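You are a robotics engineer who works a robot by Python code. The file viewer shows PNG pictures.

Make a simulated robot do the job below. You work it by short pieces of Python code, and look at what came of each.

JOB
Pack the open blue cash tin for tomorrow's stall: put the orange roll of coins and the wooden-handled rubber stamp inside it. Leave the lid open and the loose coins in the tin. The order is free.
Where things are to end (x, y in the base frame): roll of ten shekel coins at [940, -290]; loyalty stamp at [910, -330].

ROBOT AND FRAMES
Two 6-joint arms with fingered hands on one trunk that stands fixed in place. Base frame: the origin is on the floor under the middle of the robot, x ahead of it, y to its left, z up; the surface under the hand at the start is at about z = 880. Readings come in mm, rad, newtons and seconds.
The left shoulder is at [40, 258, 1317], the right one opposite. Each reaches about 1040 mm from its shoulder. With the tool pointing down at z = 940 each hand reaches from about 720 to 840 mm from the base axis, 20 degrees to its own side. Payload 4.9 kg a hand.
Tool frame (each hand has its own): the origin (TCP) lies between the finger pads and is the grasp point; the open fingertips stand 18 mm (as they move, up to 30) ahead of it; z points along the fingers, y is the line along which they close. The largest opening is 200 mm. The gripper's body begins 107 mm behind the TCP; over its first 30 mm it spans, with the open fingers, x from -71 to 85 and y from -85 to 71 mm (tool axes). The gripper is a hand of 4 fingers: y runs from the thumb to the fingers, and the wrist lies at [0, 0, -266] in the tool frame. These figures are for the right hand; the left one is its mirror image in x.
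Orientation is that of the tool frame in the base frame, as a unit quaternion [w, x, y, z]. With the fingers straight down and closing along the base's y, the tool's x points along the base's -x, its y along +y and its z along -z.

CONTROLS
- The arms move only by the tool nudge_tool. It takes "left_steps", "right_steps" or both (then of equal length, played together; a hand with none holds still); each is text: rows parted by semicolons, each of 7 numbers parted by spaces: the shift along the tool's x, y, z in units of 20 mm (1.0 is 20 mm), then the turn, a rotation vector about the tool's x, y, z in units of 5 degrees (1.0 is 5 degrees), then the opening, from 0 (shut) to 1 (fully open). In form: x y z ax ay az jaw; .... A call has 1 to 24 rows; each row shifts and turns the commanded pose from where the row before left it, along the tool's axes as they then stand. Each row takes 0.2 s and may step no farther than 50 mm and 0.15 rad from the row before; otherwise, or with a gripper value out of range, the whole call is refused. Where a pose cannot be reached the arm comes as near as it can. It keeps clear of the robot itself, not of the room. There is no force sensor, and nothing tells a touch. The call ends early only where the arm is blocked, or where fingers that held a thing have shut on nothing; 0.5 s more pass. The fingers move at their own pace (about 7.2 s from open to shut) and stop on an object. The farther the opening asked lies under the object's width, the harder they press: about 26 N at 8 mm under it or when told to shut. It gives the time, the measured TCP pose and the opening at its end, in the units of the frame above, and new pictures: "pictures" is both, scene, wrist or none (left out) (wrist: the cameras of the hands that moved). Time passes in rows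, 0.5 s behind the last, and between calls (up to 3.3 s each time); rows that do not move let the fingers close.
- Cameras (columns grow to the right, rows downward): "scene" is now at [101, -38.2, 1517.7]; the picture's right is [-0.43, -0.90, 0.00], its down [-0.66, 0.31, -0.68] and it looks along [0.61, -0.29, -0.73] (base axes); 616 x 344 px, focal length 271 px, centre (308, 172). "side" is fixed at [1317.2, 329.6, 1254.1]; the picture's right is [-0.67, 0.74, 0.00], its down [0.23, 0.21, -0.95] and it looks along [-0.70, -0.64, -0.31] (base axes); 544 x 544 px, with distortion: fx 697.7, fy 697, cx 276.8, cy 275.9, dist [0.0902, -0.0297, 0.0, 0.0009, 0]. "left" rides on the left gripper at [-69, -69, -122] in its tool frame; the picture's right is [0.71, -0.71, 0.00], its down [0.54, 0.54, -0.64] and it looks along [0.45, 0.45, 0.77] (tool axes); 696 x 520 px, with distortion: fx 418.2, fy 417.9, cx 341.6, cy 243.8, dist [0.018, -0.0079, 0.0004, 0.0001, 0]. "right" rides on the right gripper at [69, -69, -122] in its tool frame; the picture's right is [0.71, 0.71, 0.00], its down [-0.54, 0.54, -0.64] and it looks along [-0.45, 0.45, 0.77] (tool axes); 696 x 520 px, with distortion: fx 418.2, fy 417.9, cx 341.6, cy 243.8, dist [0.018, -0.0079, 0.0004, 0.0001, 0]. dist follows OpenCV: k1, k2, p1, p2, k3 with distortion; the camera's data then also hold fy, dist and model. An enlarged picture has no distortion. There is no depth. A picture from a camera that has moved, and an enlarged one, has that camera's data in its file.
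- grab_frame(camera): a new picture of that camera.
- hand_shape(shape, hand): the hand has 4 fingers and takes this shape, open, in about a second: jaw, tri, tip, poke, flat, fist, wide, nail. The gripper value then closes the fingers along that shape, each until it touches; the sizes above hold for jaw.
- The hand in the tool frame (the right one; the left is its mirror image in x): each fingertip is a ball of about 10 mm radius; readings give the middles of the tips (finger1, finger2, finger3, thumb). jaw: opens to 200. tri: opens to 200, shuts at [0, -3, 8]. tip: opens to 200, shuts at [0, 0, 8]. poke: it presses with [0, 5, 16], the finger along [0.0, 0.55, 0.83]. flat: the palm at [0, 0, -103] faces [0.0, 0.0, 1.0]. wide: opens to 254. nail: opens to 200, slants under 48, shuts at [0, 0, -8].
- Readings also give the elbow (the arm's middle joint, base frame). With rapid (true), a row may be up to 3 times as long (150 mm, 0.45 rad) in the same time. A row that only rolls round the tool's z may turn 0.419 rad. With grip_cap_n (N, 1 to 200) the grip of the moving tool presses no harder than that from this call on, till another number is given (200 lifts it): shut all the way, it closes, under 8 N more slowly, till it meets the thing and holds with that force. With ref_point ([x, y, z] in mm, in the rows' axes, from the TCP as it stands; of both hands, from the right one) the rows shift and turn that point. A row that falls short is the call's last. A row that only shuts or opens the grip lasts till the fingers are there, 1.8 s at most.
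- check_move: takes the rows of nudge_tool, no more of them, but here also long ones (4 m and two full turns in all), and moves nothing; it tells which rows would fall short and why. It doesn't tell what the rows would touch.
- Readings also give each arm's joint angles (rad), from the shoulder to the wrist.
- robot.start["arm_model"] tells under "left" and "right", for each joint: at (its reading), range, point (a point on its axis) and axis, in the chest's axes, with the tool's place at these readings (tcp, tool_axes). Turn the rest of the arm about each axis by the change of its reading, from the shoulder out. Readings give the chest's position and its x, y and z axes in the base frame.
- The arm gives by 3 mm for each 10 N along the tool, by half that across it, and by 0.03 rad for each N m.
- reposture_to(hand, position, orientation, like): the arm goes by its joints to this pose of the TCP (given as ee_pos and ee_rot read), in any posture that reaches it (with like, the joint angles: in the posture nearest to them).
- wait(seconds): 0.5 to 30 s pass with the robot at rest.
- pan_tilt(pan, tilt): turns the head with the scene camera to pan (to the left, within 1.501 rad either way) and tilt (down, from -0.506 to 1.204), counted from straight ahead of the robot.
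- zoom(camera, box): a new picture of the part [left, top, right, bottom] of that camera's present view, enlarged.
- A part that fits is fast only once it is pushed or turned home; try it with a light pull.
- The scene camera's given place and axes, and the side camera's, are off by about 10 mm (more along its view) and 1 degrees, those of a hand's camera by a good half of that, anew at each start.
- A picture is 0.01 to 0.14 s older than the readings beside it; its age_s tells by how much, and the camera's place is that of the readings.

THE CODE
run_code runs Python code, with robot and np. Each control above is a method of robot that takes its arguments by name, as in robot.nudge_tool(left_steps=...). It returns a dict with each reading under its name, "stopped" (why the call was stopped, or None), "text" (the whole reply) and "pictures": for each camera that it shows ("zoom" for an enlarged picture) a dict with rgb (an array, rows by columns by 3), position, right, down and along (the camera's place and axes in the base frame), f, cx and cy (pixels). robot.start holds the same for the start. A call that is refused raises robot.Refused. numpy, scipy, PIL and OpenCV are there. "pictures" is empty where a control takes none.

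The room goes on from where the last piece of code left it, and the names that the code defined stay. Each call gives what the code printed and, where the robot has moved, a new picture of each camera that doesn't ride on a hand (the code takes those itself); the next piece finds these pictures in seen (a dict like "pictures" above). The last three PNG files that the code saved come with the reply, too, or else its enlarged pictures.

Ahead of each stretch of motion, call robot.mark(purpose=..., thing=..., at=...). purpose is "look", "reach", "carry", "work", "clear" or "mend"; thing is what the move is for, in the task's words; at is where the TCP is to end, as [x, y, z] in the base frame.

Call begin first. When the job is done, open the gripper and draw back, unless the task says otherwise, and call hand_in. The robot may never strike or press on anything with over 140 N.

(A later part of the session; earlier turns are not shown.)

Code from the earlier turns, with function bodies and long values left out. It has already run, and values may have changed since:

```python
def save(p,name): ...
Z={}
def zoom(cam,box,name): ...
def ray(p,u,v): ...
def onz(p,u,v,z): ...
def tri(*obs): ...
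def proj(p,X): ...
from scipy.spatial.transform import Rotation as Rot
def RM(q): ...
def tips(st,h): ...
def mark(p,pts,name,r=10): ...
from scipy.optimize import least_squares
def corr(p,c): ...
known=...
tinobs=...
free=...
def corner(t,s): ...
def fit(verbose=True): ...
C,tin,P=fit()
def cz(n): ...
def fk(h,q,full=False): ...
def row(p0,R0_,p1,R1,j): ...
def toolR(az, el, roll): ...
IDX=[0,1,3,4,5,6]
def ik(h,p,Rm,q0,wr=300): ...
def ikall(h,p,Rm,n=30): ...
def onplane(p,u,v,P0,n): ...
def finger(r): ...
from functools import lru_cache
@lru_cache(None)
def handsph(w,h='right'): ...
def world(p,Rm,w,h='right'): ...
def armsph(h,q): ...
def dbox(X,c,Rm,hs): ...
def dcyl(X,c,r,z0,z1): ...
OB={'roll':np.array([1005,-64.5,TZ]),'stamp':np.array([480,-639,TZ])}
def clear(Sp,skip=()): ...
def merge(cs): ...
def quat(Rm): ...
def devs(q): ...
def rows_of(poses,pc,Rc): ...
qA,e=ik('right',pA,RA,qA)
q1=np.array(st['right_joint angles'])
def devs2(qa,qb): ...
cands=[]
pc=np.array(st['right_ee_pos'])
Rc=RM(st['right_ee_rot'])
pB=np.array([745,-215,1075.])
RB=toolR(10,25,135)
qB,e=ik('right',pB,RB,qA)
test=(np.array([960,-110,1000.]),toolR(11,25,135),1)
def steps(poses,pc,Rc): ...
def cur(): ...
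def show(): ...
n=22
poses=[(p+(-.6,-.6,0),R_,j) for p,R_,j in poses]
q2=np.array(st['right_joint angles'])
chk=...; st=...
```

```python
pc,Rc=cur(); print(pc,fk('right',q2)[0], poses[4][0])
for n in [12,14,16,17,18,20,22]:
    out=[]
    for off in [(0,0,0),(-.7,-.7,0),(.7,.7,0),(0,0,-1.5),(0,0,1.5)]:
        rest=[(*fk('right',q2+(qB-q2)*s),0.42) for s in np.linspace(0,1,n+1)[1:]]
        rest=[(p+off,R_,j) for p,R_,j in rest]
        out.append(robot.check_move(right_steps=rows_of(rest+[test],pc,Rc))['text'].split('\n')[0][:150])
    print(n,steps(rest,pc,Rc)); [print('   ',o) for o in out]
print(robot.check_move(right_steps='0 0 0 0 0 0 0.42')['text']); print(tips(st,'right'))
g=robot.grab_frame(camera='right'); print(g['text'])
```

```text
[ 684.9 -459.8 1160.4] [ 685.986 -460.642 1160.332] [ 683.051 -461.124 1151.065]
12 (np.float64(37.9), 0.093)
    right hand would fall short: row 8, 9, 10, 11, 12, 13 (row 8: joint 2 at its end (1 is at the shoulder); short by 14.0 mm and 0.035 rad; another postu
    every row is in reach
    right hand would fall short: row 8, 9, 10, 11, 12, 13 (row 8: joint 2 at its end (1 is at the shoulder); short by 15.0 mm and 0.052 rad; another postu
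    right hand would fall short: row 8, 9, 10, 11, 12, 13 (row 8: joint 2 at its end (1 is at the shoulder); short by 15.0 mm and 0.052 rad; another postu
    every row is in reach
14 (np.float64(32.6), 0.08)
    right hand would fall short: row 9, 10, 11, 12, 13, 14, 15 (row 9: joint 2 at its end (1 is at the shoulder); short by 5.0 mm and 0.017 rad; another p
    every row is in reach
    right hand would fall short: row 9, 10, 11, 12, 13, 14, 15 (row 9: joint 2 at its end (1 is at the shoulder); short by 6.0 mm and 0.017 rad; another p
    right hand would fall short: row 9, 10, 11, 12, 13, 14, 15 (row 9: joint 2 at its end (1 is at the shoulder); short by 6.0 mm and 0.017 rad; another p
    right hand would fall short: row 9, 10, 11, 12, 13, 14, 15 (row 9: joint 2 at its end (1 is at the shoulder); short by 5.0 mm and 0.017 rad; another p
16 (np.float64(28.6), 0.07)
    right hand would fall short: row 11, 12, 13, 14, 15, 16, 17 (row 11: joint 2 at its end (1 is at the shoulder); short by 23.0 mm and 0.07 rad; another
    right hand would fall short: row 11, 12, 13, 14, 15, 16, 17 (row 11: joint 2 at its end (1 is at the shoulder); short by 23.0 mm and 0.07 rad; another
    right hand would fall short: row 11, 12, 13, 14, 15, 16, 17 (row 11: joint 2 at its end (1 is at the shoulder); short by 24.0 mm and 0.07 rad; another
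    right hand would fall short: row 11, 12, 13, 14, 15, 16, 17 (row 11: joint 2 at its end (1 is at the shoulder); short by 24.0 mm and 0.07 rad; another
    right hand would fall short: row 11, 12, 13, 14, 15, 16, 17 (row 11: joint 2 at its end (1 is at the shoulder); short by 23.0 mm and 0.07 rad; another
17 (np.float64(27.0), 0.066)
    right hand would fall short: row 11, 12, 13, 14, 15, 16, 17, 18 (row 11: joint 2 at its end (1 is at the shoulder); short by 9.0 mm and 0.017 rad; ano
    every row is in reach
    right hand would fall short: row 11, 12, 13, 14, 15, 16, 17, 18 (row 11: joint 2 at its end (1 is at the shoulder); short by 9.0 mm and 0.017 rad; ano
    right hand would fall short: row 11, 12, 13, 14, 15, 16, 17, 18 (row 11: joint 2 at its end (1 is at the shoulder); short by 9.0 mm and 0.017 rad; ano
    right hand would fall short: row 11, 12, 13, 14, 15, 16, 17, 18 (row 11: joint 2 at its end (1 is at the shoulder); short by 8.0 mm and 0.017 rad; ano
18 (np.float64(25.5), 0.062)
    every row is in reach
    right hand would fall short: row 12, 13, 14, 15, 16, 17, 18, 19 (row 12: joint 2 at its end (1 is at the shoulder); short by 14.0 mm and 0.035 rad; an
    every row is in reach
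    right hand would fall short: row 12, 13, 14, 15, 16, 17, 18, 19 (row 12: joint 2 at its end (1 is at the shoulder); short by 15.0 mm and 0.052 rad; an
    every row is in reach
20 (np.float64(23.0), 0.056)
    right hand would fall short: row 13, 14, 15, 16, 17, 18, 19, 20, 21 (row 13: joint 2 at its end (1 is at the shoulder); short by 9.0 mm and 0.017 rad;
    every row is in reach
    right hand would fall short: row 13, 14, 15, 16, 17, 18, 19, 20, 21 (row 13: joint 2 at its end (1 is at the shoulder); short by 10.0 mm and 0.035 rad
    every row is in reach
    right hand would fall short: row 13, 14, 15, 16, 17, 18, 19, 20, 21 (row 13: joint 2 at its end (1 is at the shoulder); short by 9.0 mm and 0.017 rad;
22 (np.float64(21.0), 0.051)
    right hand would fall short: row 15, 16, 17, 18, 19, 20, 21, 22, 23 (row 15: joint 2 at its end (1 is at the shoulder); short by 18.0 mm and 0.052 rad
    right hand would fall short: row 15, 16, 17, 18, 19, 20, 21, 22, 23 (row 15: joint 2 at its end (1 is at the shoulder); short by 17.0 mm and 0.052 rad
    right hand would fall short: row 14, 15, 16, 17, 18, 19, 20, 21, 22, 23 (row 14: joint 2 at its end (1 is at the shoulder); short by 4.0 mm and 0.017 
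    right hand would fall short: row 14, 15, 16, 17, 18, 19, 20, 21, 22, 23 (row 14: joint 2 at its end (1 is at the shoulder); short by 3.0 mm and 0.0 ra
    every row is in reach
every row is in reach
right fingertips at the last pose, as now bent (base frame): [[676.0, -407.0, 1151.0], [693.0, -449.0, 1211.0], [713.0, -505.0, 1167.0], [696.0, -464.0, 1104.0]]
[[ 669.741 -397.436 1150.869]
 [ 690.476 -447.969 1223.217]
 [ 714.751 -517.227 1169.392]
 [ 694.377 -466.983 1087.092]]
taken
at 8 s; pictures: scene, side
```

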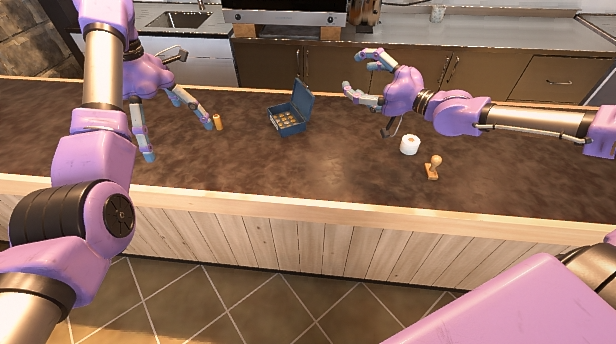

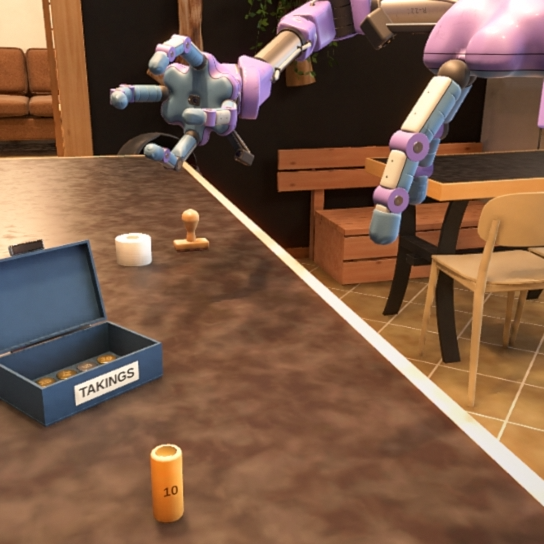

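```python
def jac(q):
    p,R_=fk('right',q);J=[]
    for i in IDX:
        d=np.array(q,float);d[i]+=1e-4;p2,R2=fk('right',d);J.append(np.r_[(p2-p)/1000,0.3*Rot.from_matrix(R2@R_.T).as_rotvec()]/1e-4)
    return np.array(J).T
U,sv,Vt=np.linalg.svd(jac(q2)); nv=Vt[-1]; print(sv,nv,Vt[-2])
dq=(qB-q2)[IDX]; print(dq, dq-(dq@nv)*nv)
e2=np.eye(6)[1]; g=-(e2-(e2@nv)*nv); g/=-g[1]; print(g, jac(q2)@g)
def jpath(qs,ns,j):
    out=[]
    for a,b,n in zip(qs[:-1],qs[1:],ns):
        out+=[(*fk('right',a+(b-a)*s),j) for s in np.linspace(0,1,n+1)[1:]]
    return out
for d2,n1 in [(.04,1),(.08,2),(.08,3)]:
  qm=q2.copy(); qm[IDX]+=g*d2
  for n in [14,17,20]:
    out=[]
    for off in [(0,0,0),(-.7,-.7,0),(.7,.7,0),(0,0,-1.5),(0,0,1.5),(-1,.8,0)]:
        rest=jpath([q2,qm,qB],[n1,n],.42)
        rest=[(p+off,R_,j) for p,R_,j in rest]
        out.append(robot.check_move(right_steps=rows_of(rest+[test],pc,Rc))['text'].split('\n')[0].replace('right hand would fall short: ','')[:14])
    print(d2,n1,n,steps(rest,pc,Rc),out,min(p[2] for p,_,_ in rest))
```

```text
[0.813 0.718 0.548 0.178 0.055 0.001] [ 0.301 -0.431  0.003 -0.546 -0.454  0.468] [ 0.275 -0.405  0.168  0.46  -0.511 -0.51 ]
[ 0.647 -1.586  0.109 -0.646 -1.7    1.058] [-0.105 -0.509  0.101  0.719 -0.564 -0.111]
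[-0.159 -1.    -0.002  0.289  0.24  -0.247] [-0.089 -0.105 -0.232  0.344 -0.    -0.132]
0.04 1 14 (np.float64(31.4), 0.078) ['row 10, 11, 12', 'row 10, 11, 12', 'row 10, 11, 12', 'row 10, 11, 12', 'row 10, 11, 12', 'every row is i'] 1037.5429942367841
0.04 1 17 (np.float64(26.0), 0.064) ['row 12, 13, 14', 'row 12, 13, 14', 'row 12, 13, 14', 'row 12, 13, 14', 'row 12, 13, 14', 'row 12, 13, 14'] 1037.499671209239
0.04 1 20 (np.float64(22.2), 0.055) ['row 14, 15, 16', 'every row is i', 'row 14, 15, 16', 'row 14, 15, 16', 'every row is i', 'row 14, 15, 16'] 1037.4762316729687
0.08 2 14 (np.float64(30.2), 0.076) ['row 11, 12, 13', 'row 11, 12, 13', 'row 11, 12, 13', 'row 11, 12, 13', 'row 11, 12, 13', 'row 11, 12, 13'] 1035.5028855478536
0.08 2 17 (np.float64(25.0), 0.063) ['row 13, 14, 15', 'row 13, 14, 15', 'row 13, 14, 15', 'row 13, 14, 15', 'row 13, 14, 15', 'every row is i'] 1035.5025615701513
0.08 2 20 (np.float64(21.3), 0.053) ['row 15, 16, 17', 'row 15, 16, 17', 'row 15, 16, 17', 'row 15, 16, 17', 'every row is i', 'every row is i'] 1035.5090067474716
0.08 3 14 (np.float64(30.2), 0.076) ['row 12, 13, 14', 'row 12, 13, 14', 'row 12, 13, 14', 'row 12, 13, 14', 'row 12, 13, 14', 'row 12, 13, 14'] 1035.5028855478536
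0.08 3 17 (np.float64(25.0), 0.063) ['every row is i', 'row 14, 15, 16', 'row 14, 15, 16', 'row 14, 15, 16', 'row 14, 15, 16', 'row 14, 15, 16'] 1035.5025615701513
0.08 3 20 (np.float64(21.3), 0.053) ['row 16, 17, 18', 'row 16, 17, 18', 'row 16, 17, 18', 'row 16, 17, 18', 'row 16, 17, 18', 'row 16, 17, 18'] 1035.5090067474716
at 8 s; pictures: scene, side
```

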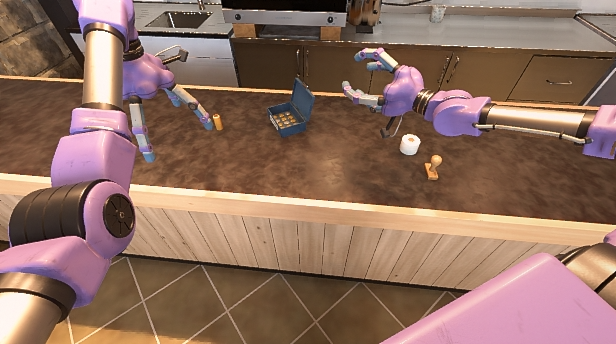

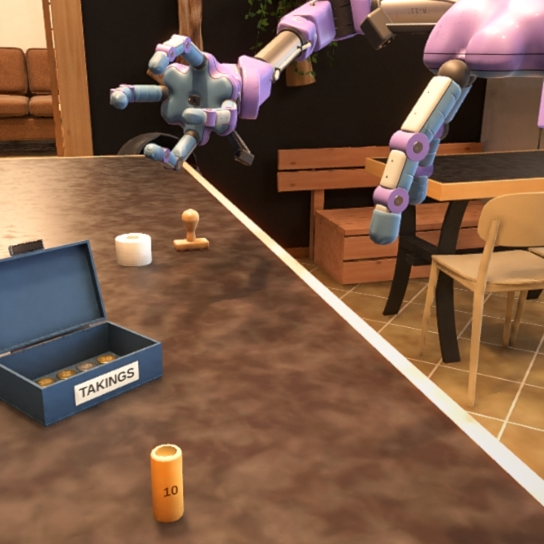

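```python
ok=False
for s in [1,.85,.7]:
    q=q2+(qB-q2)*s; pp,RR=fk('right',q); sols=ikall('right',pp,RR,40)
    cl=merge([clear(world(*fk('right',q2+(q-q2)*t),110)) for t in np.linspace(0,1,20)])
    print(s,pp,sols,devs2(q2,q),cl)
    if len(sols)!=1: continue
    robot.mark(purpose='reach',thing='orange roll of coins',at=pp.tolist())
    try:
        st=robot.reposture_to(hand='right',position=pp.tolist(),orientation=quat(RR),like=q.tolist()); show(); ok=True; break
    except robot.Refused as ex: print(ex)
```

```text
1 [ 745. -215. 1075.] [array([ 0.28 , -0.005,  0.   ,  1.957,  0.541, -1.314,  0.999])] (array([ 91.,  82.,  80., 102., 103.,  89.]), 36, 61, 964) {'table': 84, 'tin': 119, 'lid': 96, 'paper': 157, 'roll': 280, 'stamp': 138, 'left': 110}
it found no way there; nothing moved
0.85 [ 739.785 -276.324 1049.737] [array([ 0.183,  0.233,  0.   ,  1.94 ,  0.638, -1.059,  0.84 ])] (array([68., 63., 59., 75., 78., 67.]), 10, 23, 966) {'table': 84, 'tin': 120, 'lid': 96, 'paper': 157, 'roll': 299, 'stamp': 138, 'left': 165}
it found no way there; nothing moved
0.7 [ 726.581 -333.409 1039.507] [array([ 0.086,  0.471,  0.   ,  1.924,  0.735, -0.804,  0.681]), array([ 0.086,  0.471,  0.   ,  1.924, -2.826,  0.804, -2.879])] (array([48., 45., 41., 51., 54., 47.]), 0, 3, 989) {'table': 84, 'tin': 127, 'lid': 97, 'paper': 157, 'roll': 335, 'stamp': 138, 'left': 218}
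at 8 s; pictures: scene, side
```

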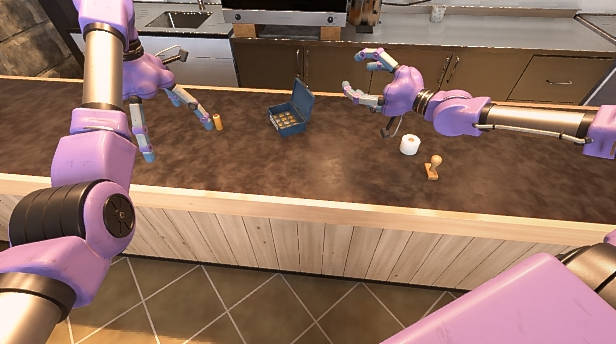

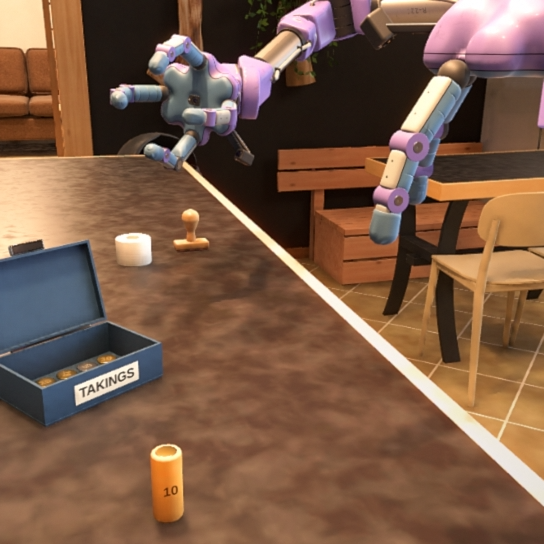

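```python
for s in [.35,.3]:
    q=q2+(qB-q2)*s; pp,RR=fk('right',q)
    for qq in ikall('right',pp,RR,40):
        print(s,pp,qq,devs2(q2,qq),min(merge([clear(world(*fk('right',q2+(qq-q2)*t),110)) for t in np.linspace(0,1,20)]).values()))
    robot.mark(purpose='reach',thing='orange roll of coins',at=pp.tolist())
    try:
        st=robot.reposture_to(hand='right',position=pp.tolist(),orientation=quat(RR),like=q.tolist()); show(); break
    except robot.Refused as ex: print(ex)
```

```text
0.35 [ 691.096 -433.375 1072.978] [-0.141  1.026  0.     1.886  0.961 -0.209  0.311] (array([13., 12., 11., 13., 14., 13.]), 0, 0, 1121) 109
0.35 [ 691.096 -433.375 1072.978] [-0.141  1.026  0.     1.886 -2.286  0.209 -2.935] (array([ 67., 164., 262., 278., 195.,  13.]), 13, 13, 1121) 97
0.35 [ 691.096 -433.375 1072.978] [-0.807  2.116  0.     1.886 -0.844 -0.918 -2.918] (array([149., 312., 356., 220., 112.,  12.]), 80, 65, 1309) 36
stopped None | t 10.0 | pos [690.7, -434.2, 1072.6] | w 84.8 
 tips [[51.9, -0.1, 8.6], [-0.7, 52.7, 8.2], [-51.9, 0.1, 8.1], [0.0, -52.3, 8.4]] 
 q [-0.14, 1.023, 0.0, 1.885, 0.956, -0.208, 0.309]
at 10 s; pictures: scene, side
```

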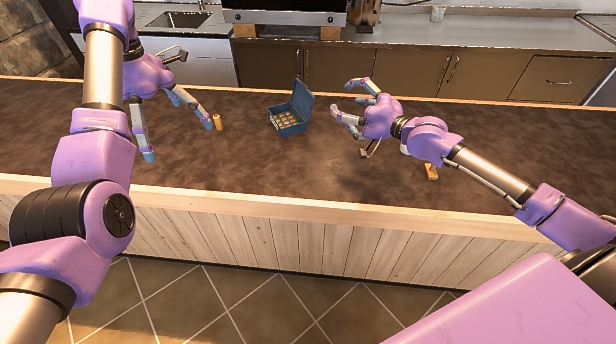

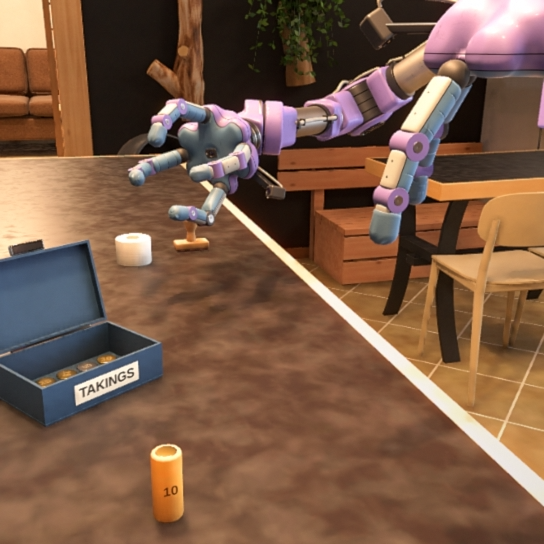

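```python
pc,Rc=cur(); print(Rc)
zoom('side',[115,85,295,265],'side_h3'); mark(cz('side_h3'),tips(st,'right'),'side_h3.png')
zoom('scene',[310,65,470,165],'sc_h3'); mark(cz('sc_h3'),tips(st,'right'),'sc_h3.png')
p=robot.grab_frame(camera='right')['pictures']['right']; Z['r_3']=p; mark(cz('r_3'),tips(st,'right'),'r3.png'); T3=tips(st,'right')
```

```text
[[-0.221  0.184  0.958]
 [ 0.964 -0.111  0.243]
 [ 0.151  0.977 -0.153]]
side_h3 (544, 544, 3) 2116.7 488.7 576.3
sc_h3 (344, 616, 3) 933.5 25.9 368.1
at 10 s; pictures: side_h3.png, sc_h3.png, r3.png
```

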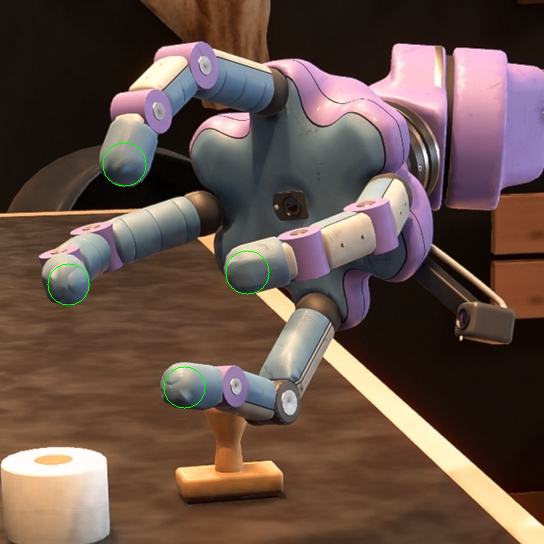

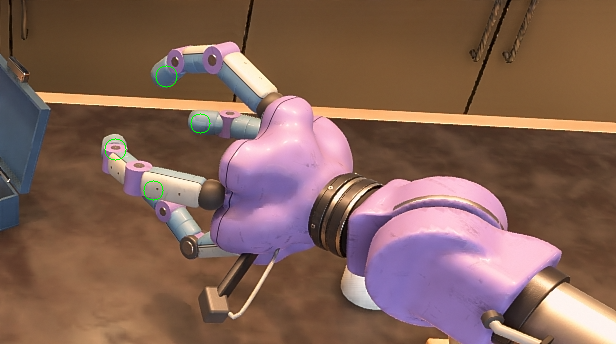

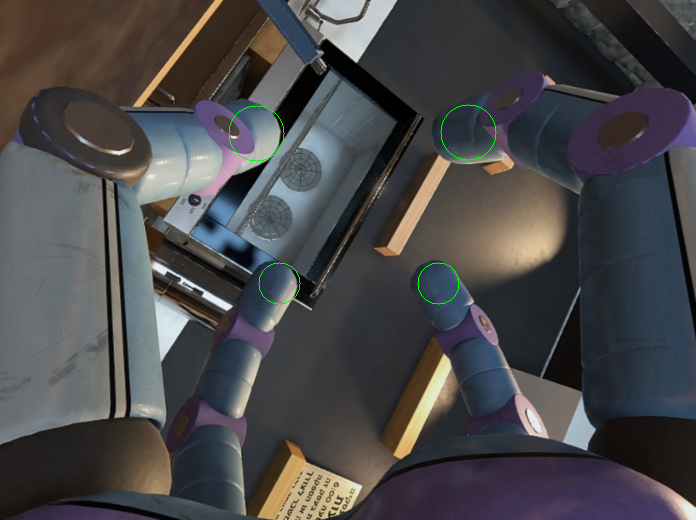

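```python
Q=cz('side_h3');nx=Rc[:,0]
for lab,uv in [('th pip',(290,403)),('th dip',(236,386)),('f2 pip',(205,66)),('f2 dip',(159,110))]:
    print(lab,Rc.T@(onplane(Q,*uv,pc+nx*12,nx)-pc))
```

```text
th pip [ 12.    -82.989 -51.767]
th dip [ 12.    -60.583 -14.291]
f2 pip [ 12.     82.064 -50.023]
f2 dip [12.    71.513 -9.587]
at 10 s; pictures: none, as the robot has not moved
```

```python
def finger(r,thumb=False):
    a=np.radians(np.interp(r,[10,52,110],[-45,-20,5] if thumb else [-62,-47,5]))
    tip=np.array([r,8.]); dip=tip-(25 if thumb else 26.5)*np.array([np.sin(a),np.cos(a)]); b=np.array([57,-107.])
    L1,L2=(61.3,43.5) if thumb else (62,41.6); d=np.linalg.norm(dip-b); u=(dip-b)/d; x=(d*d+L1*L1-L2*L2)/(2*d); h=np.sqrt(max(L1*L1-x*x,0))
    return np.array([b,b+x*u+h*np.array([u[1],-u[0]]),dip,tip])
print(finger(52),finger(31),finger(31,True))
@lru_cache(None)
def handsph(w,h='right'):
    out=[]
    for k,d in enumerate([(1,0),(0,1),(-1,0),(0,-1)]):
        F=finger(w/2+10,k==3); rad=[14,16,14,10.5]
        for i in range(3):
            for s in np.linspace(0,1,7):
                r,z=F[i]+(F[i+1]-F[i])*s; out.append([r*d[0],r*d[1],z,rad[i]+(rad[i+1]-rad[i])*s])
        out.append([50*d[0],50*d[1],-128,27])
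    for a in np.arange(8)*np.pi/4: out.append([44*np.cos(a),44*np.sin(a),-130,28])
    out+= [[0,0,-150,45],[0,0,-200,42],[0,0,-266,66],[77,-77,-142,25],[55,-55,-150,18]]
    out=np.array(out)
    if h=='left': out[:,0]*=-1
    return out
PIN=np.array([-14.7,-14.7,8.])
for xy in [(940,-286),(940,-296.5)]:
  for az in [10,0,-15,-30]:
    o=[]
    for el in [22,30,40,50]:
        Rm=toolR(az,el,135); pin=np.array([xy[0]-8*np.cos(np.radians(az)),xy[1]-8*np.sin(np.radians(az)),938]); p=pin-Rm@PIN
        o.append([(c['tin'],c['lid']) for c in [clear(world(p,Rm,w)) for w in (39,52)]])
    print(xy,az,o)
from scipy.interpolate import CubicSpline
from scipy.spatial.transform import RotationSpline
def path(keys,n,ease=True):
    # keys: (pos,R,opening); smooth through them
    Pp=np.array([k[0] for k in keys],float); Rs=Rot.from_matrix(np.array([k[1] for k in keys]))
    d=np.maximum(np.linalg.norm(np.diff(Pp,axis=0),axis=1),250*(Rs[:-1].inv()*Rs[1:]).magnitude()); t=np.r_[0,np.cumsum(d)]/d.sum()
    s=np.linspace(0,1,n+1)[1:]
    if ease: s=0.35*s+0.65*(3*s*s-2*s**3)
    s=np.clip(s,0,1)
    from scipy.interpolate import PchipInterpolator
    from scipy.spatial.transform import Slerp
    pos=PchipInterpolator(t,Pp)(s); rr=Slerp(t,Rs)(np.minimum(s,t[-1])).as_matrix(); j=np.interp(s,t,[k[2] for k in keys])
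    return list(zip(pos,rr,j))
def sim(poses,skip=(),load=None,verbose=False):
    q=np.array(st['right_joint angles']);cs=[];qs=[];es=[]
    for p,Rm,j in poses:
        q,e=ik('right',p,Rm,q);qs.append(q);es.append(e)
        Sp=np.vstack([world(p,Rm,200*j),armsph('right',q)[8:]])
        cs.append(clear(Sp,skip))
        if verbose: print(p.round(1),q.round(2),round(e,1),cs[-1])
    print('steps',steps(poses,*cur()),'ikerr',round(max(es),1),'dq',np.abs(np.diff(qs,axis=0)).max(0).round(2) if len(qs)>1 else '','qend',qs[-1].round(2)); print(merge(cs))
    print(robot.check_move(right_steps=rows_of(poses,*cur()))['text'].split('\n')[0])
RG=toolR(11.3,22,135); fw=np.array([np.cos(np.radians(11.3)),np.sin(np.radians(11.3)),0]); lf=np.array([-fw[1],fw[0],0])
pG=np.array([1005,-64.5,933])-9.5*fw-RG@PIN; print('grasp',pG,ik('right',pG,RG,[1,-.19,0,.3,0,-.2,.75]))
pPre=pG-45*fw+[0,0,6]
app=path([(pc,Rc,.42),([760,-270,1045],toolR(12,20,132),.42),([850,-130,990],RG,.40),(pPre,RG,.36)],20)
sim(app,verbose=True)
```

```text
[[  57.    -107.   ]
 [  82.044  -50.283]
 [  71.381  -10.073]
 [  52.       8.   ]] [[  57.    -107.   ]
 [  68.067  -45.996]
 [  52.574   -7.389]
 [  31.       8.   ]] [[  57.    -107.   ]
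 [  71.207  -47.369]
 [  44.432  -13.085]
 [  31.       8.   ]]
(940, -286) 10 [[(-2, 4), (-3, 0)], [(2, 6), (0, 2)], [(4, 9), (0, 5)], [(4, 12), (1, 8)]]
(940, -286) 0 [[(1, 15), (-2, 11)], [(3, 17), (0, 13)], [(4, 20), (0, 16)], [(4, 22), (1, 19)]]
(940, -286) -15 [[(-3, 34), (-7, 31)], [(4, 35), (0, 32)], [(4, 36), (1, 33)], [(4, 34), (1, 30)]]
(940, -286) -30 [[(-5, 45), (-9, 43)], [(3, 43), (0, 40)], [(4, 38), (1, 34)], [(4, 32), (1, 28)]]
(940, -296.5) 10 [[(-7, -6), (-9, -11)], [(1, -4), (-1, -8)], [(8, -1), (4, -5)], [(10, 2), (5, -2)]]
(940, -296.5) 0 [[(-3, 5), (-4, 1)], [(2, 7), (0, 3)], [(6, 10), (3, 6)], [(8, 12), (3, 8)]]
(940, -296.5) -15 [[(-3, 24), (-8, 20)], [(3, 25), (0, 21)], [(6, 26), (2, 22)], [(7, 24), (2, 20)]]
(940, -296.5) -30 [[(-5, 35), (-9, 32)], [(3, 33), (0, 30)], [(5, 27), (1, 24)], [(7, 22), (2, 18)]]
grasp [996.047 -66.289 955.272] (array([ 1.13 , -0.187,  0.   ,  0.17 , -0.   , -0.139,  0.771]), np.float64(0.628005919817669))
[ 694.1 -424.  1071.8] [-0.11  0.98  0.    1.9   0.93 -0.27  0.37] 0.0 {'table': 101, 'tin': 185, 'lid': 153, 'paper': 163, 'roll': 439, 'stamp': 145, 'left': 307}
[ 699.  -410.  1070.4] [-0.08  0.9   0.    1.91  0.9  -0.36  0.43] 0.0 {'table': 102, 'tin': 178, 'lid': 144, 'paper': 170, 'roll': 427, 'stamp': 157, 'left': 292}
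[ 705.4 -392.5 1068.4] [-0.03  0.81  0.    1.92  0.88 -0.47  0.49] 0.0 {'table': 102, 'tin': 170, 'lid': 132, 'paper': 180, 'roll': 411, 'stamp': 172, 'left': 275}
[ 713.2 -372.3 1065.6] [ 0.02  0.71  0.    1.93  0.86 -0.59  0.55] 0.0 {'table': 103, 'tin': 163, 'lid': 120, 'paper': 194, 'roll': 392, 'stamp': 190, 'left': 254}
[ 722.5 -349.8 1061.9] [ 0.07  0.59  0.    1.93  0.83 -0.71  0.62] 0.0 {'table': 99, 'tin': 155, 'lid': 110, 'paper': 211, 'roll': 371, 'stamp': 208, 'left': 232}
[ 733.  -325.7 1057.4] [ 0.12  0.47  0.    1.92  0.79 -0.82  0.69] 0.0 {'table': 86, 'tin': 143, 'lid': 103, 'paper': 232, 'roll': 348, 'stamp': 225, 'left': 209}
[ 744.8 -300.4 1052. ] [ 0.17  0.35  0.    1.9   0.74 -0.92  0.76] 0.0 {'table': 77, 'tin': 130, 'lid': 101, 'paper': 256, 'roll': 324, 'stamp': 246, 'left': 186}
[ 757.7 -274.4 1046.1] [ 0.22  0.24  0.    1.87  0.7  -1.    0.83] 0.0 {'table': 73, 'tin': 115, 'lid': 105, 'paper': 283, 'roll': 299, 'stamp': 269, 'left': 163}
[ 771.4 -247.8 1038.8] [ 0.25  0.14  0.    1.83  0.63 -1.02  0.82] 0.0 {'table': 69, 'tin': 100, 'lid': 109, 'paper': 307, 'roll': 272, 'stamp': 294, 'left': 137}
[ 785.7 -220.2 1029.3] [ 0.28  0.04  0.    1.77  0.55 -1.01  0.79] 0.0 {'table': 66, 'tin': 83, 'lid': 116, 'paper': 332, 'roll': 244, 'stamp': 320, 'left': 107}
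[ 800.8 -193.2 1018.6] [ 0.31 -0.04  0.    1.71  0.48 -0.98  0.76] 0.0 {'table': 66, 'tin': 71, 'lid': 128, 'paper': 355, 'roll': 217, 'stamp': 345, 'left': 79}
[ 816.8 -168.2 1007.7] [ 0.34 -0.11  0.    1.63  0.41 -0.93  0.75] 0.0 {'table': 67, 'tin': 63, 'lid': 142, 'paper': 373, 'roll': 190, 'stamp': 368, 'left': 56}
[ 833.9 -146.3  997.7] [ 0.38 -0.15  0.    1.55  0.35 -0.89  0.74] 0.0 {'table': 60, 'tin': 64, 'lid': 153, 'paper': 389, 'roll': 165, 'stamp': 387, 'left': 40}
[ 851.8 -128.4  989.3] [ 0.43 -0.18  0.    1.46  0.29 -0.84  0.75] 0.0 {'table': 52, 'tin': 71, 'lid': 162, 'paper': 404, 'roll': 142, 'stamp': 401, 'left': 33}
[ 871.1 -113.8  982.2] [ 0.48 -0.2   0.    1.36  0.25 -0.78  0.75] 0.0 {'table': 45, 'tin': 75, 'lid': 170, 'paper': 416, 'roll': 120, 'stamp': 410, 'left': 36}
[ 891.  -101.5  976.1] [ 0.54 -0.21  0.    1.25  0.22 -0.72  0.75] 0.0 {'table': 40, 'tin': 80, 'lid': 179, 'paper': 427, 'roll': 99, 'stamp': 416, 'left': 47}
[910.1 -91.7 971. ] [ 0.6  -0.21  0.    1.14  0.18 -0.66  0.75] 0.0 {'table': 35, 'tin': 88, 'lid': 188, 'paper': 436, 'roll': 82, 'stamp': 420, 'left': 49}
[927.3 -84.1 966.8] [ 0.66 -0.21  0.    1.03  0.16 -0.6   0.76] 0.0 {'table': 31, 'tin': 95, 'lid': 195, 'paper': 439, 'roll': 67, 'stamp': 421, 'left': 38}
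[941.5 -78.7 963.5] [ 0.72 -0.21  0.    0.93  0.13 -0.55  0.76] 0.0 {'table': 28, 'tin': 100, 'lid': 200, 'paper': 441, 'roll': 54, 'stamp': 422, 'left': 31}
[951.9 -75.1 961.3] [ 0.76 -0.2   0.    0.85  0.12 -0.5   0.77] 0.0 {'table': 26, 'tin': 103, 'lid': 204, 'paper': 442, 'roll': 44, 'stamp': 423, 'left': 28}
steps (np.float64(32.7), 0.103) ikerr 0.0 dq [0.06 0.12 0.   0.11 0.07 0.12 0.08] qend [ 0.76 -0.2   0.    0.85  0.12 -0.5   0.77]
{'table': 26, 'tin': 63, 'lid': 101, 'paper': 163, 'roll': 44, 'stamp': 145, 'left': 28}
every row is in reach
at 10 s; pictures: scene, side
```

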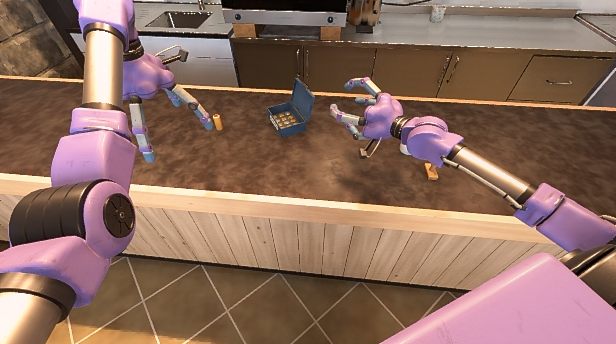

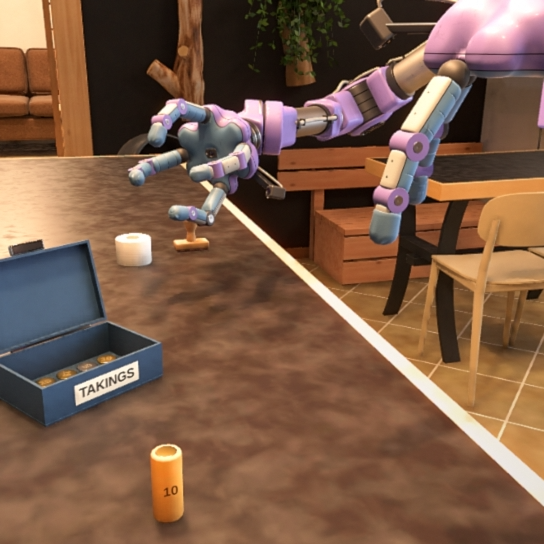

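```python
robot.mark(purpose='reach',thing='orange roll of coins',at=pPre.tolist())
st=robot.nudge_tool(right_steps=rows_of(app,*cur()),pictures='wrist'); show()
print(pPre, np.degrees(Rot.from_matrix(RG.T@cur()[1]).as_rotvec()))
Z['r_4']=robot.grab_frame(camera='right')['pictures']['right']; T4=tips(st,'right'); st4=st
mark(cz('r_4'),list(T4)+[P['rolltop']],'r4.png')
zoom('side',[110,320,330,540],'side_h4'); mark(cz('side_h4'),T4,'side_h4.png')
zoom('scene',[167,85,283,150],'sc_h4'); mark(cz('sc_h4'),T4,'sc_h4.png')
```

```text
stopped None | t 14.4 | pos [951.8, -73.0, 962.4] | w 72.1 
 tips [[44.6, 0.0, 8.0], [-0.3, 45.2, 7.7], [-45.2, -0.6, 8.8], [-0.3, -45.6, 8.2]] 
 q [0.764, -0.206, 0.0, 0.845, 0.122, -0.51, 0.766]
["right joints allow a turn about the tool's z of: [2.269, -3.665]"]
[951.92  -75.107 961.272] [ 0.217 -0.097  0.018]
side_h4 (544, 544, 3) 1731.5 412.0 -106.7
sc_h4 (344, 616, 3) 1436.2 747.3 460.4
at 14 s; pictures: scene, side, r4.png, side_h4.png, sc_h4.png
```

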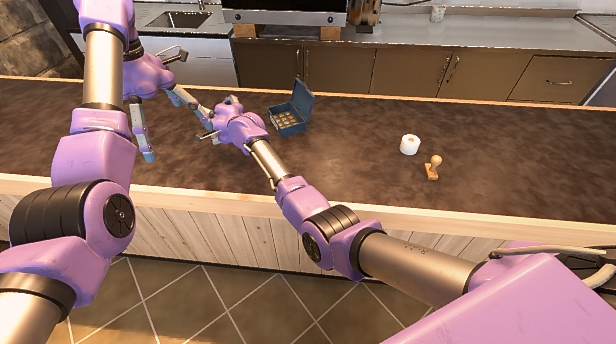

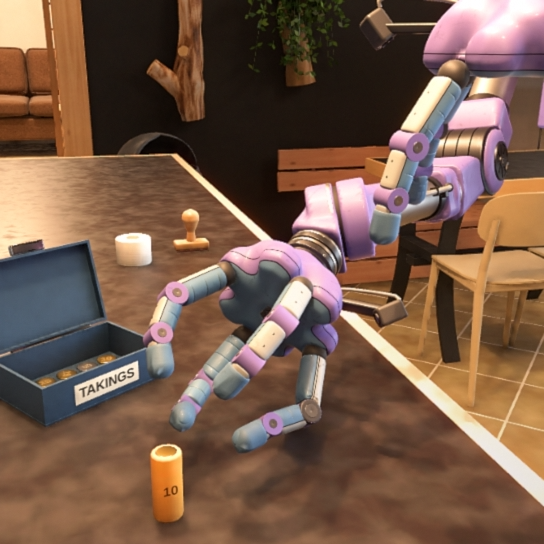

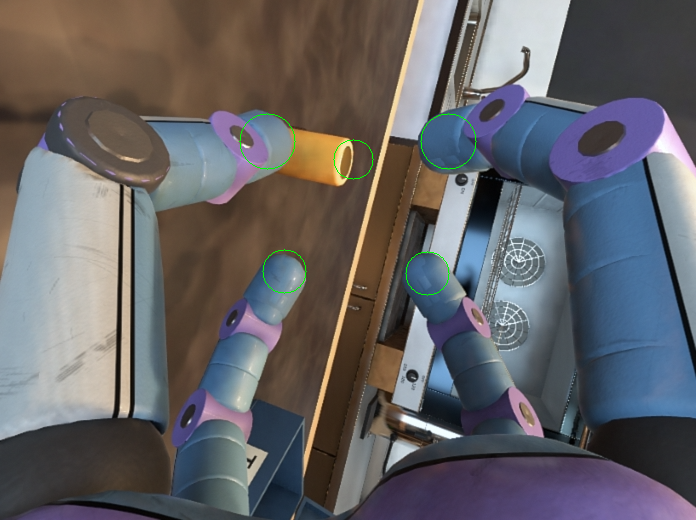

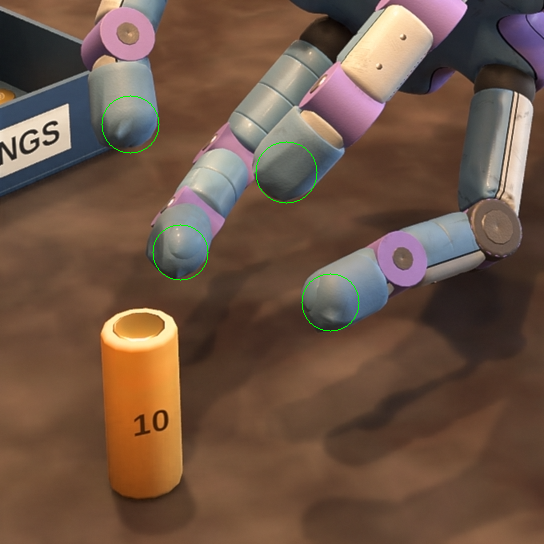

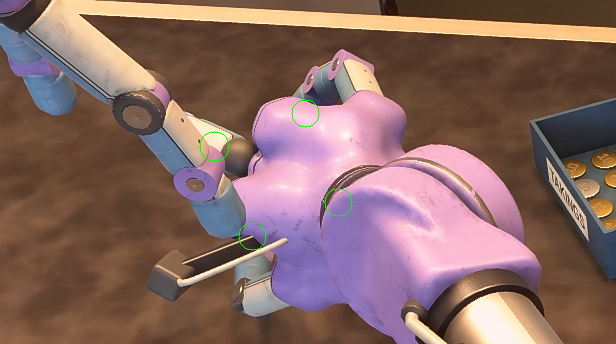

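```python
zoom('right',[215,95,495,305],'r_4z')
zoom('right',[280,115,400,205],'r_4roll')
zoom('right',[200,380,386,519],'r_4tin')
```

```text
r_4z (517, 696, 3) 1030.8 315.1 366.3
r_4roll (517, 696, 3) 2404.8 357.2 740.1
r_4tin (517, 696, 3) 1570.6 529.6 -509.8
at 14 s; pictures: r_4z.png, r_4roll.png, r_4tin.png
```

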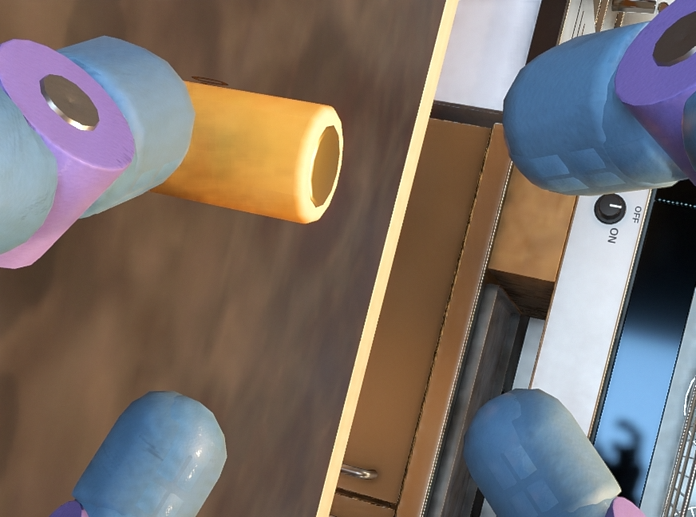

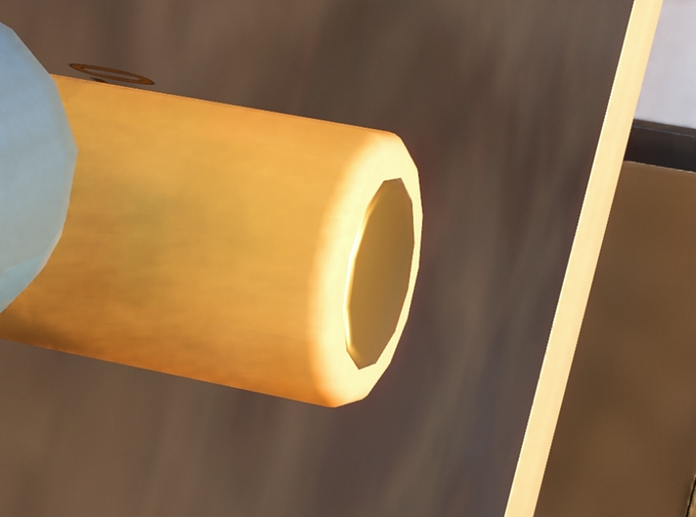

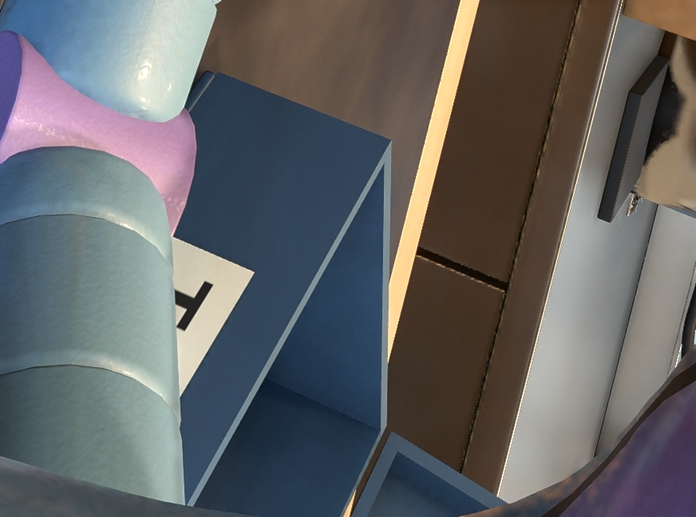

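```python
known+=[('right','r_4z',T4[3],(118,118)),('right','r_4z',T4[0],(580,120)),('right','r_4z',T4[2],(168,447)),('right','r_4z',T4[1],(524,446)),
('side','side_h4',T4[1],(124,122)),('side','side_h4',T4[0],(286,171)),('side','side_h4',T4[2],(178,247)),('side','side_h4',T4[3],(333,298)),
('side','side_h3',T3[1],(127,160)),('side','side_h3',T3[2],(66,280)),('side','side_h3',T3[0],(249,269)),('side','side_h3',T3[3],(186,386))]
tinobs+=[('right','r_4tin',(1,1,1),(390,140)),('right','r_4tin',(1,-1,1),(386,429)),('right','r_4tin',(1,1,0),(207,70))]
free['rolltop'].append(('right','r_4roll',(380,273)))
C,tin,P=fit(False)
print(tri((cz('side_roll'),263,113),(cz('r_4roll'),380,273)))
G=cz('r_4roll'); d=(P['rolltop']-G['position'])@G['along']; print('dia',283*d/G['f'])
pc,Rc=cur()
for el in [19,20.5,22]:
    Rm=toolR(11.3,el,135)
    for offs in [10,8,6,4,2]:
        p=np.array([*P['rolltop'][:2],931])-offs*fw-Rm@PIN
        print(el,offs,ik('right',p,Rm,[1,-.19,0,.3,0,-.2,.75]),robot.check_move(right_steps=rows_of(path([(pc,Rc,.36),(p,Rm,.36)],8),pc,Rc))['text'].split('\n')[0][:120])
```

```text
{'scene': array([ -0.75 , -16.188, -18.714,  -0.344,  -0.962,  -0.453]), 'side': array([ 1.97 ,  6.525, 16.469,  0.113,  0.046, -0.756]), 'right': array([-4.872,  1.978, -5.908,  0.028, -0.225,  0.221]), 'left': array([ 0.122, -5.04 ,  9.847,  0.207, -0.071, -0.287])}
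tin [ 926.072 -311.065    1.521  149.078   99.369   40.991  880.896] [0.471 0.607 0.157 0.517 0.423 0.404 0.599]
{'stampknob': array([ 479.474, -639.597,  942.503]), 'stampneck': array([ 479.849, -639.577,  898.479]), 'paper': array([ 603.279, -648.241,  926.468]), 'rolltop': array([1004.067,  -65.226,  937.689]), 'lidnear': array([ 853.972, -389.474, 1019.48 ])} [0.878 1.155 0.986 0.901 1.198 1.047 0.764 0.887 0.902 0.925 0.683 0.713 0.78  0.734 0.666]
cost 29.207662937388776
(array([1003.7,  -65.8,  937.3]), [0.2, 0.2])
dia 24.526022529162642
19 10 (array([ 1.048, -0.186,  0.   ,  0.283,  0.061, -0.118,  0.685]), np.float64(9.004960214798604e-12)) every row is in reach
19 8 (array([ 1.109, -0.185,  0.   ,  0.17 ,  0.07 , -0.055,  0.655]), np.float64(0.6272558338707916)) every row is in reach
19 6 (array([ 1.11 , -0.185,  0.   ,  0.17 ,  0.067, -0.057,  0.659]), np.float64(2.4941549136564443)) every row is in reach
19 4 (array([ 1.111, -0.185,  0.   ,  0.17 ,  0.064, -0.058,  0.663]), np.float64(4.361811787548483)) right hand would fall short: row 8 (row 8: the arm is stretched; short by 4.0 mm and 0.0 rad; no clear posture reaches t
19 2 (array([ 1.112, -0.185,  0.   ,  0.17 ,  0.062, -0.059,  0.666]), np.float64(6.23021536236672)) right hand would fall short: row 7 (row 7: the arm is stretched; short by 3.0 mm and 0.0 rad; no clear posture reaches t
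20.5 10 (array([ 1.069, -0.187,  0.   ,  0.262,  0.034, -0.147,  0.729]), np.float64(2.007042056789421e-13)) every row is in reach
20.5 8 (array([ 1.118, -0.186,  0.   ,  0.17 ,  0.019, -0.096,  0.728]), np.float64(1.048820381935077)) every row is in reach
20.5 6 (array([ 1.119, -0.186,  0.   ,  0.17 ,  0.019, -0.097,  0.729]), np.float64(2.9230817905527284)) every row is in reach
20.5 4 (array([ 1.12 , -0.186,  0.   ,  0.17 ,  0.018, -0.098,  0.73 ]), np.float64(4.797963371413805)) every row is in reach
20.5 2 (array([ 1.121, -0.186,  0.   ,  0.17 ,  0.018, -0.099,  0.731]), np.float64(6.673457350372366)) right hand would fall short: row 7 (row 7: the arm is stretched; short by 4.0 mm and 0.0 rad; no clear posture reaches t
22 10 (array([ 1.106, -0.187,  0.   ,  0.21 ,  0.015, -0.158,  0.762]), np.float64(2.1832419756346188e-13)) every row is in reach
22 8 (array([ 1.127, -0.186,  0.   ,  0.17 ,  0.006, -0.137,  0.763]), np.float64(1.7232722469919377)) every row is in reach
22 6 (array([ 1.128, -0.186,  0.   ,  0.17 ,  0.006, -0.137,  0.764]), np.float64(3.6028690913758776)) right hand would fall short: row 8 (row 8: the arm is stretched; short by 3.0 mm and 0.0 rad; no clear posture reaches t
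22 4 (array([ 1.129, -0.186,  0.   ,  0.17 ,  0.006, -0.138,  0.764]), np.float64(5.4829803740320475)) every row is in reach
22 2 (array([ 1.13 , -0.186,  0.   ,  0.17 ,  0.006, -0.139,  0.765]), np.float64(7.363600920910232)) right hand would fall short: row 7, 8 (row 7: the arm is stretched; short by 4.0 mm and 0.0 rad; no clear posture reache
at 14 s; pictures: scene, side
```

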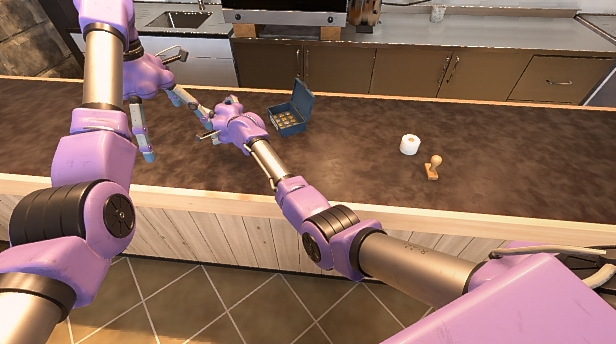

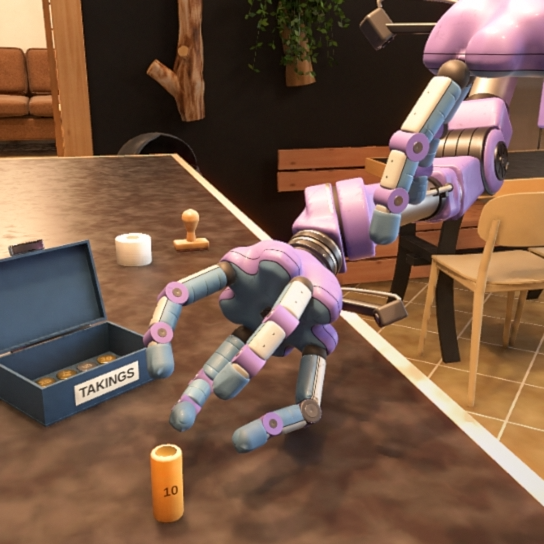

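```python
TZ=880.5
ROLL=np.array([1003.9,-65.5,937.5]); OB['roll']=np.array([*ROLL[:2],TZ]); OB['stamp']=np.array([479.6,-639.6,TZ])
RG=toolR(11.3,19.5,135); PIN=np.array([-14.5,-14.5,8.3])
pG=np.array([*ROLL[:2],930.5])-8.6*fw-RG@PIN; print(pG)
mv=path([(pc,Rc,.30),(pG,RG,.26)],9)
sim(mv,verbose=True)
robot.mark(purpose='reach',thing='orange roll of coins',at=pG.tolist())
st=robot.nudge_tool(right_steps=rows_of(mv,*cur()),grip_cap_n=6); show()
def rel(T,c): return np.c_[(T-c)@fw,(T-c)@lf,T[:,2]].round(1)
T5=tips(st,'right'); print(rel(T5,ROLL))
zoom('right',[215,95,495,305],'r_5'); mark(cz('r_5'),T5,'r_5.png'); print(proj(cz('r_5'),ROLL))
zoom('side',[105,390,255,540],'side_5'); mark(cz('side_5'),T5,'side_5.png'); print(proj(cz('side_5'),ROLL))
```

```text
[994.507 -67.377 952.6  ]
[954.4 -72.7 961.8] [ 0.77 -0.21  0.    0.83  0.11 -0.49  0.77] 0.0 {'table': 31, 'tin': 109, 'lid': 209, 'paper': 443, 'roll': 36, 'stamp': 425, 'left': 25}
[958.6 -72.1 960.8] [ 0.79 -0.2   0.    0.79  0.11 -0.47  0.76] 0.0 {'table': 30, 'tin': 110, 'lid': 210, 'paper': 443, 'roll': 32, 'stamp': 425, 'left': 26}
[964.  -71.4 959.6] [ 0.82 -0.2   0.    0.74  0.1  -0.43  0.76] 0.0 {'table': 29, 'tin': 111, 'lid': 210, 'paper': 442, 'roll': 27, 'stamp': 425, 'left': 27}
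[970.  -70.6 958.2] [ 0.85 -0.2   0.    0.68  0.09 -0.39  0.75] 0.0 {'table': 28, 'tin': 111, 'lid': 210, 'paper': 442, 'roll': 22, 'stamp': 425, 'left': 28}
[976.3 -69.8 956.8] [ 0.88 -0.2   0.    0.61  0.08 -0.34  0.74] 0.0 {'table': 27, 'tin': 113, 'lid': 210, 'paper': 441, 'roll': 16, 'stamp': 425, 'left': 30}
[982.3 -69.  955.4] [ 0.92 -0.19  0.    0.53  0.07 -0.29  0.73] 0.0 {'table': 25, 'tin': 113, 'lid': 211, 'paper': 442, 'roll': 12, 'stamp': 426, 'left': 32}
[987.7 -68.3 954.2] [ 0.97 -0.19  0.    0.44  0.07 -0.23  0.72] 0.0 {'table': 24, 'tin': 113, 'lid': 211, 'paper': 442, 'roll': 8, 'stamp': 428, 'left': 34}
[991.9 -67.7 953.2] [ 1.02 -0.19  0.    0.34  0.06 -0.17  0.71] 0.0 {'table': 23, 'tin': 113, 'lid': 211, 'paper': 444, 'roll': 6, 'stamp': 430, 'left': 36}
[994.5 -67.4 952.6] [ 1.09 -0.19  0.    0.21  0.05 -0.09  0.69] 0.0 {'table': 22, 'tin': 113, 'lid': 211, 'paper': 446, 'roll': 5, 'stamp': 434, 'left': 37}
steps (np.float64(6.5), 0.007) ikerr 0.0 dq [0.07 0.   0.   0.13 0.01 0.08 0.02] qend [ 1.09 -0.19  0.    0.21  0.05 -0.09  0.69]
{'table': 22, 'tin': 109, 'lid': 209, 'paper': 441, 'roll': 5, 'stamp': 425, 'left': 25}
every row is in reach
stopped None | t 16.8 | pos [994.2, -69.6, 953.6] | w 50.5 
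 tips [[35.1, 0.3, 8.3], [0.4, 34.6, 8.2], [-34.9, 0.4, 8.3], [0.4, -35.2, 8.4]] 
 q [1.087, -0.183, 0.0, 0.216, 0.099, -0.096, 0.646]
["right joints allow a turn about the tool's z of: [2.793, -3.84]"]
[[  5.9  22.4 974.5]
 [  5.7 -26.4 974.1]
 [-10.7 -27.  927.8]
 [-10.7  23.1 927.7]]
r_5 (517, 696, 3) 1030.8 315.1 366.3
[288.976 274.32 ]
side_5 (544, 544, 3) 2546.5 622.8 -411.6
[221.629 224.641]
at 17 s; pictures: scene, side, r_5.png, side_5.png
```

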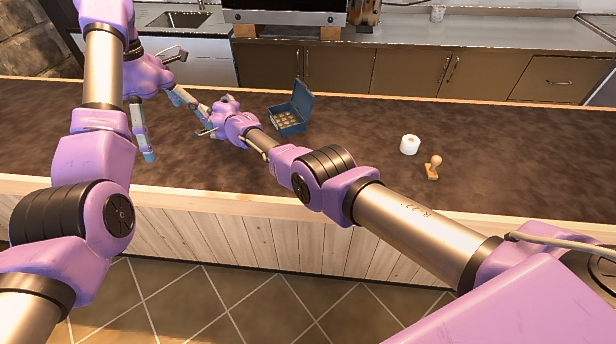

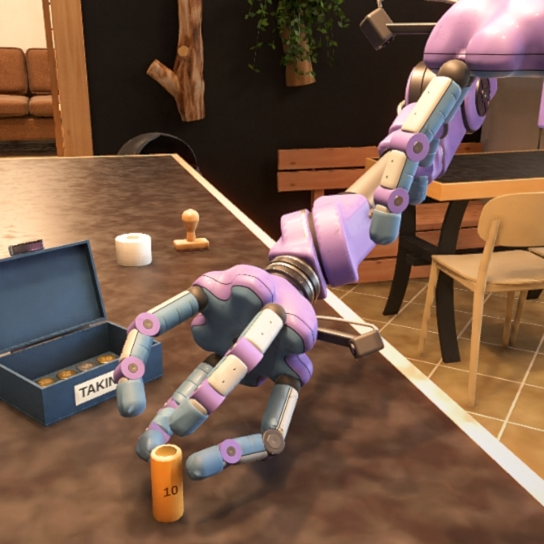

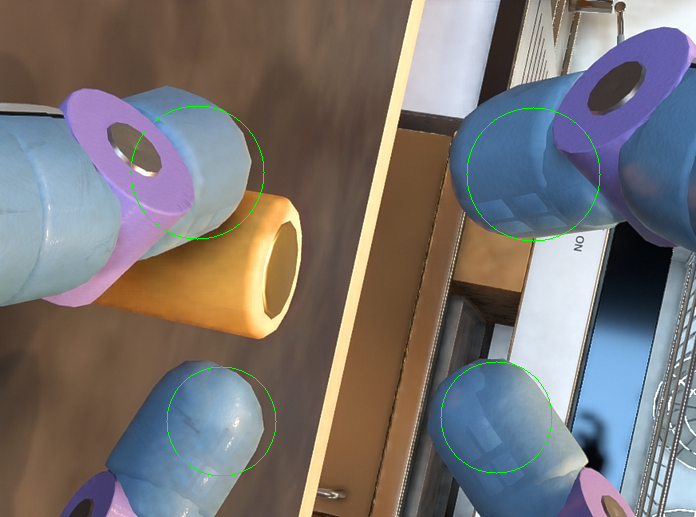

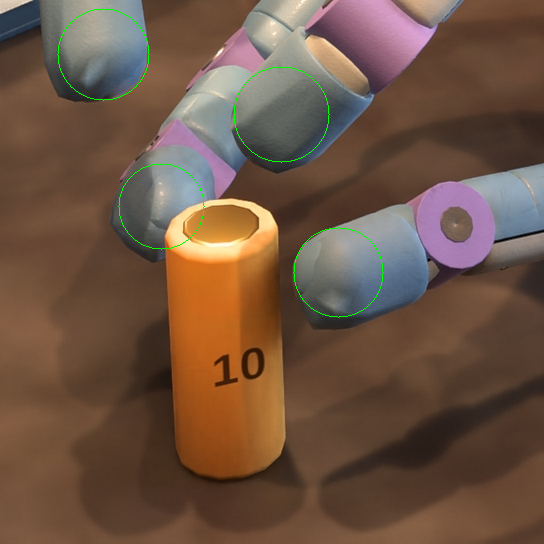

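```python
print('fk',fk('right',st['right_joint angles'])[0])
Sd=cz('side_5');Hd=cz('r_5')
so=np.array([(283,119),(97,54),(158,211),(341,279)]); ho=np.array([(527,170),(490,416),(206,418),(178,167)])
def r_(d):
    a=(np.mean([proj(Sd,t+d) for t in T5],0)-proj(Sd,ROLL))-(so.mean(0)-np.array([221,224]))
    b=(np.mean([proj(Hd,t) for t in T5],0)-proj(Hd,ROLL-d))-(ho.mean(0)-np.array([281,270]))
    return np.r_[a*590/Sd['f'],b*175/Hd['f']]
s=least_squares(r_,np.zeros(3)); print(s.x,s.fun); print(rel(T5+s.x,ROLL))
print(robot.check_move(right_steps='0 0 0 0 0 0 0.26')['text'],T5)
```

```text
fk [994.645 -68.537 952.52 ]
[ 0.165 -0.197 -0.937] [-0.142 -0.296 -0.25  -0.24 ]
[[  6.   22.2 973.5]
 [  5.8 -26.6 973.2]
 [-10.6 -27.2 926.8]
 [-10.5  22.9 926.7]]
every row is in reach
right fingertips at the last pose, as now bent (base frame): [[1005.0, -41.0, 974.0], [1015.0, -89.0, 974.0], [999.0, -92.0, 927.0], [989.0, -44.0, 927.0]] [[1005.291  -42.343  974.458]
 [1014.674  -90.223  974.096]
 [ 998.718  -94.082  927.768]
 [ 988.908  -44.917  927.668]]
at 17 s; pictures: scene, side
```

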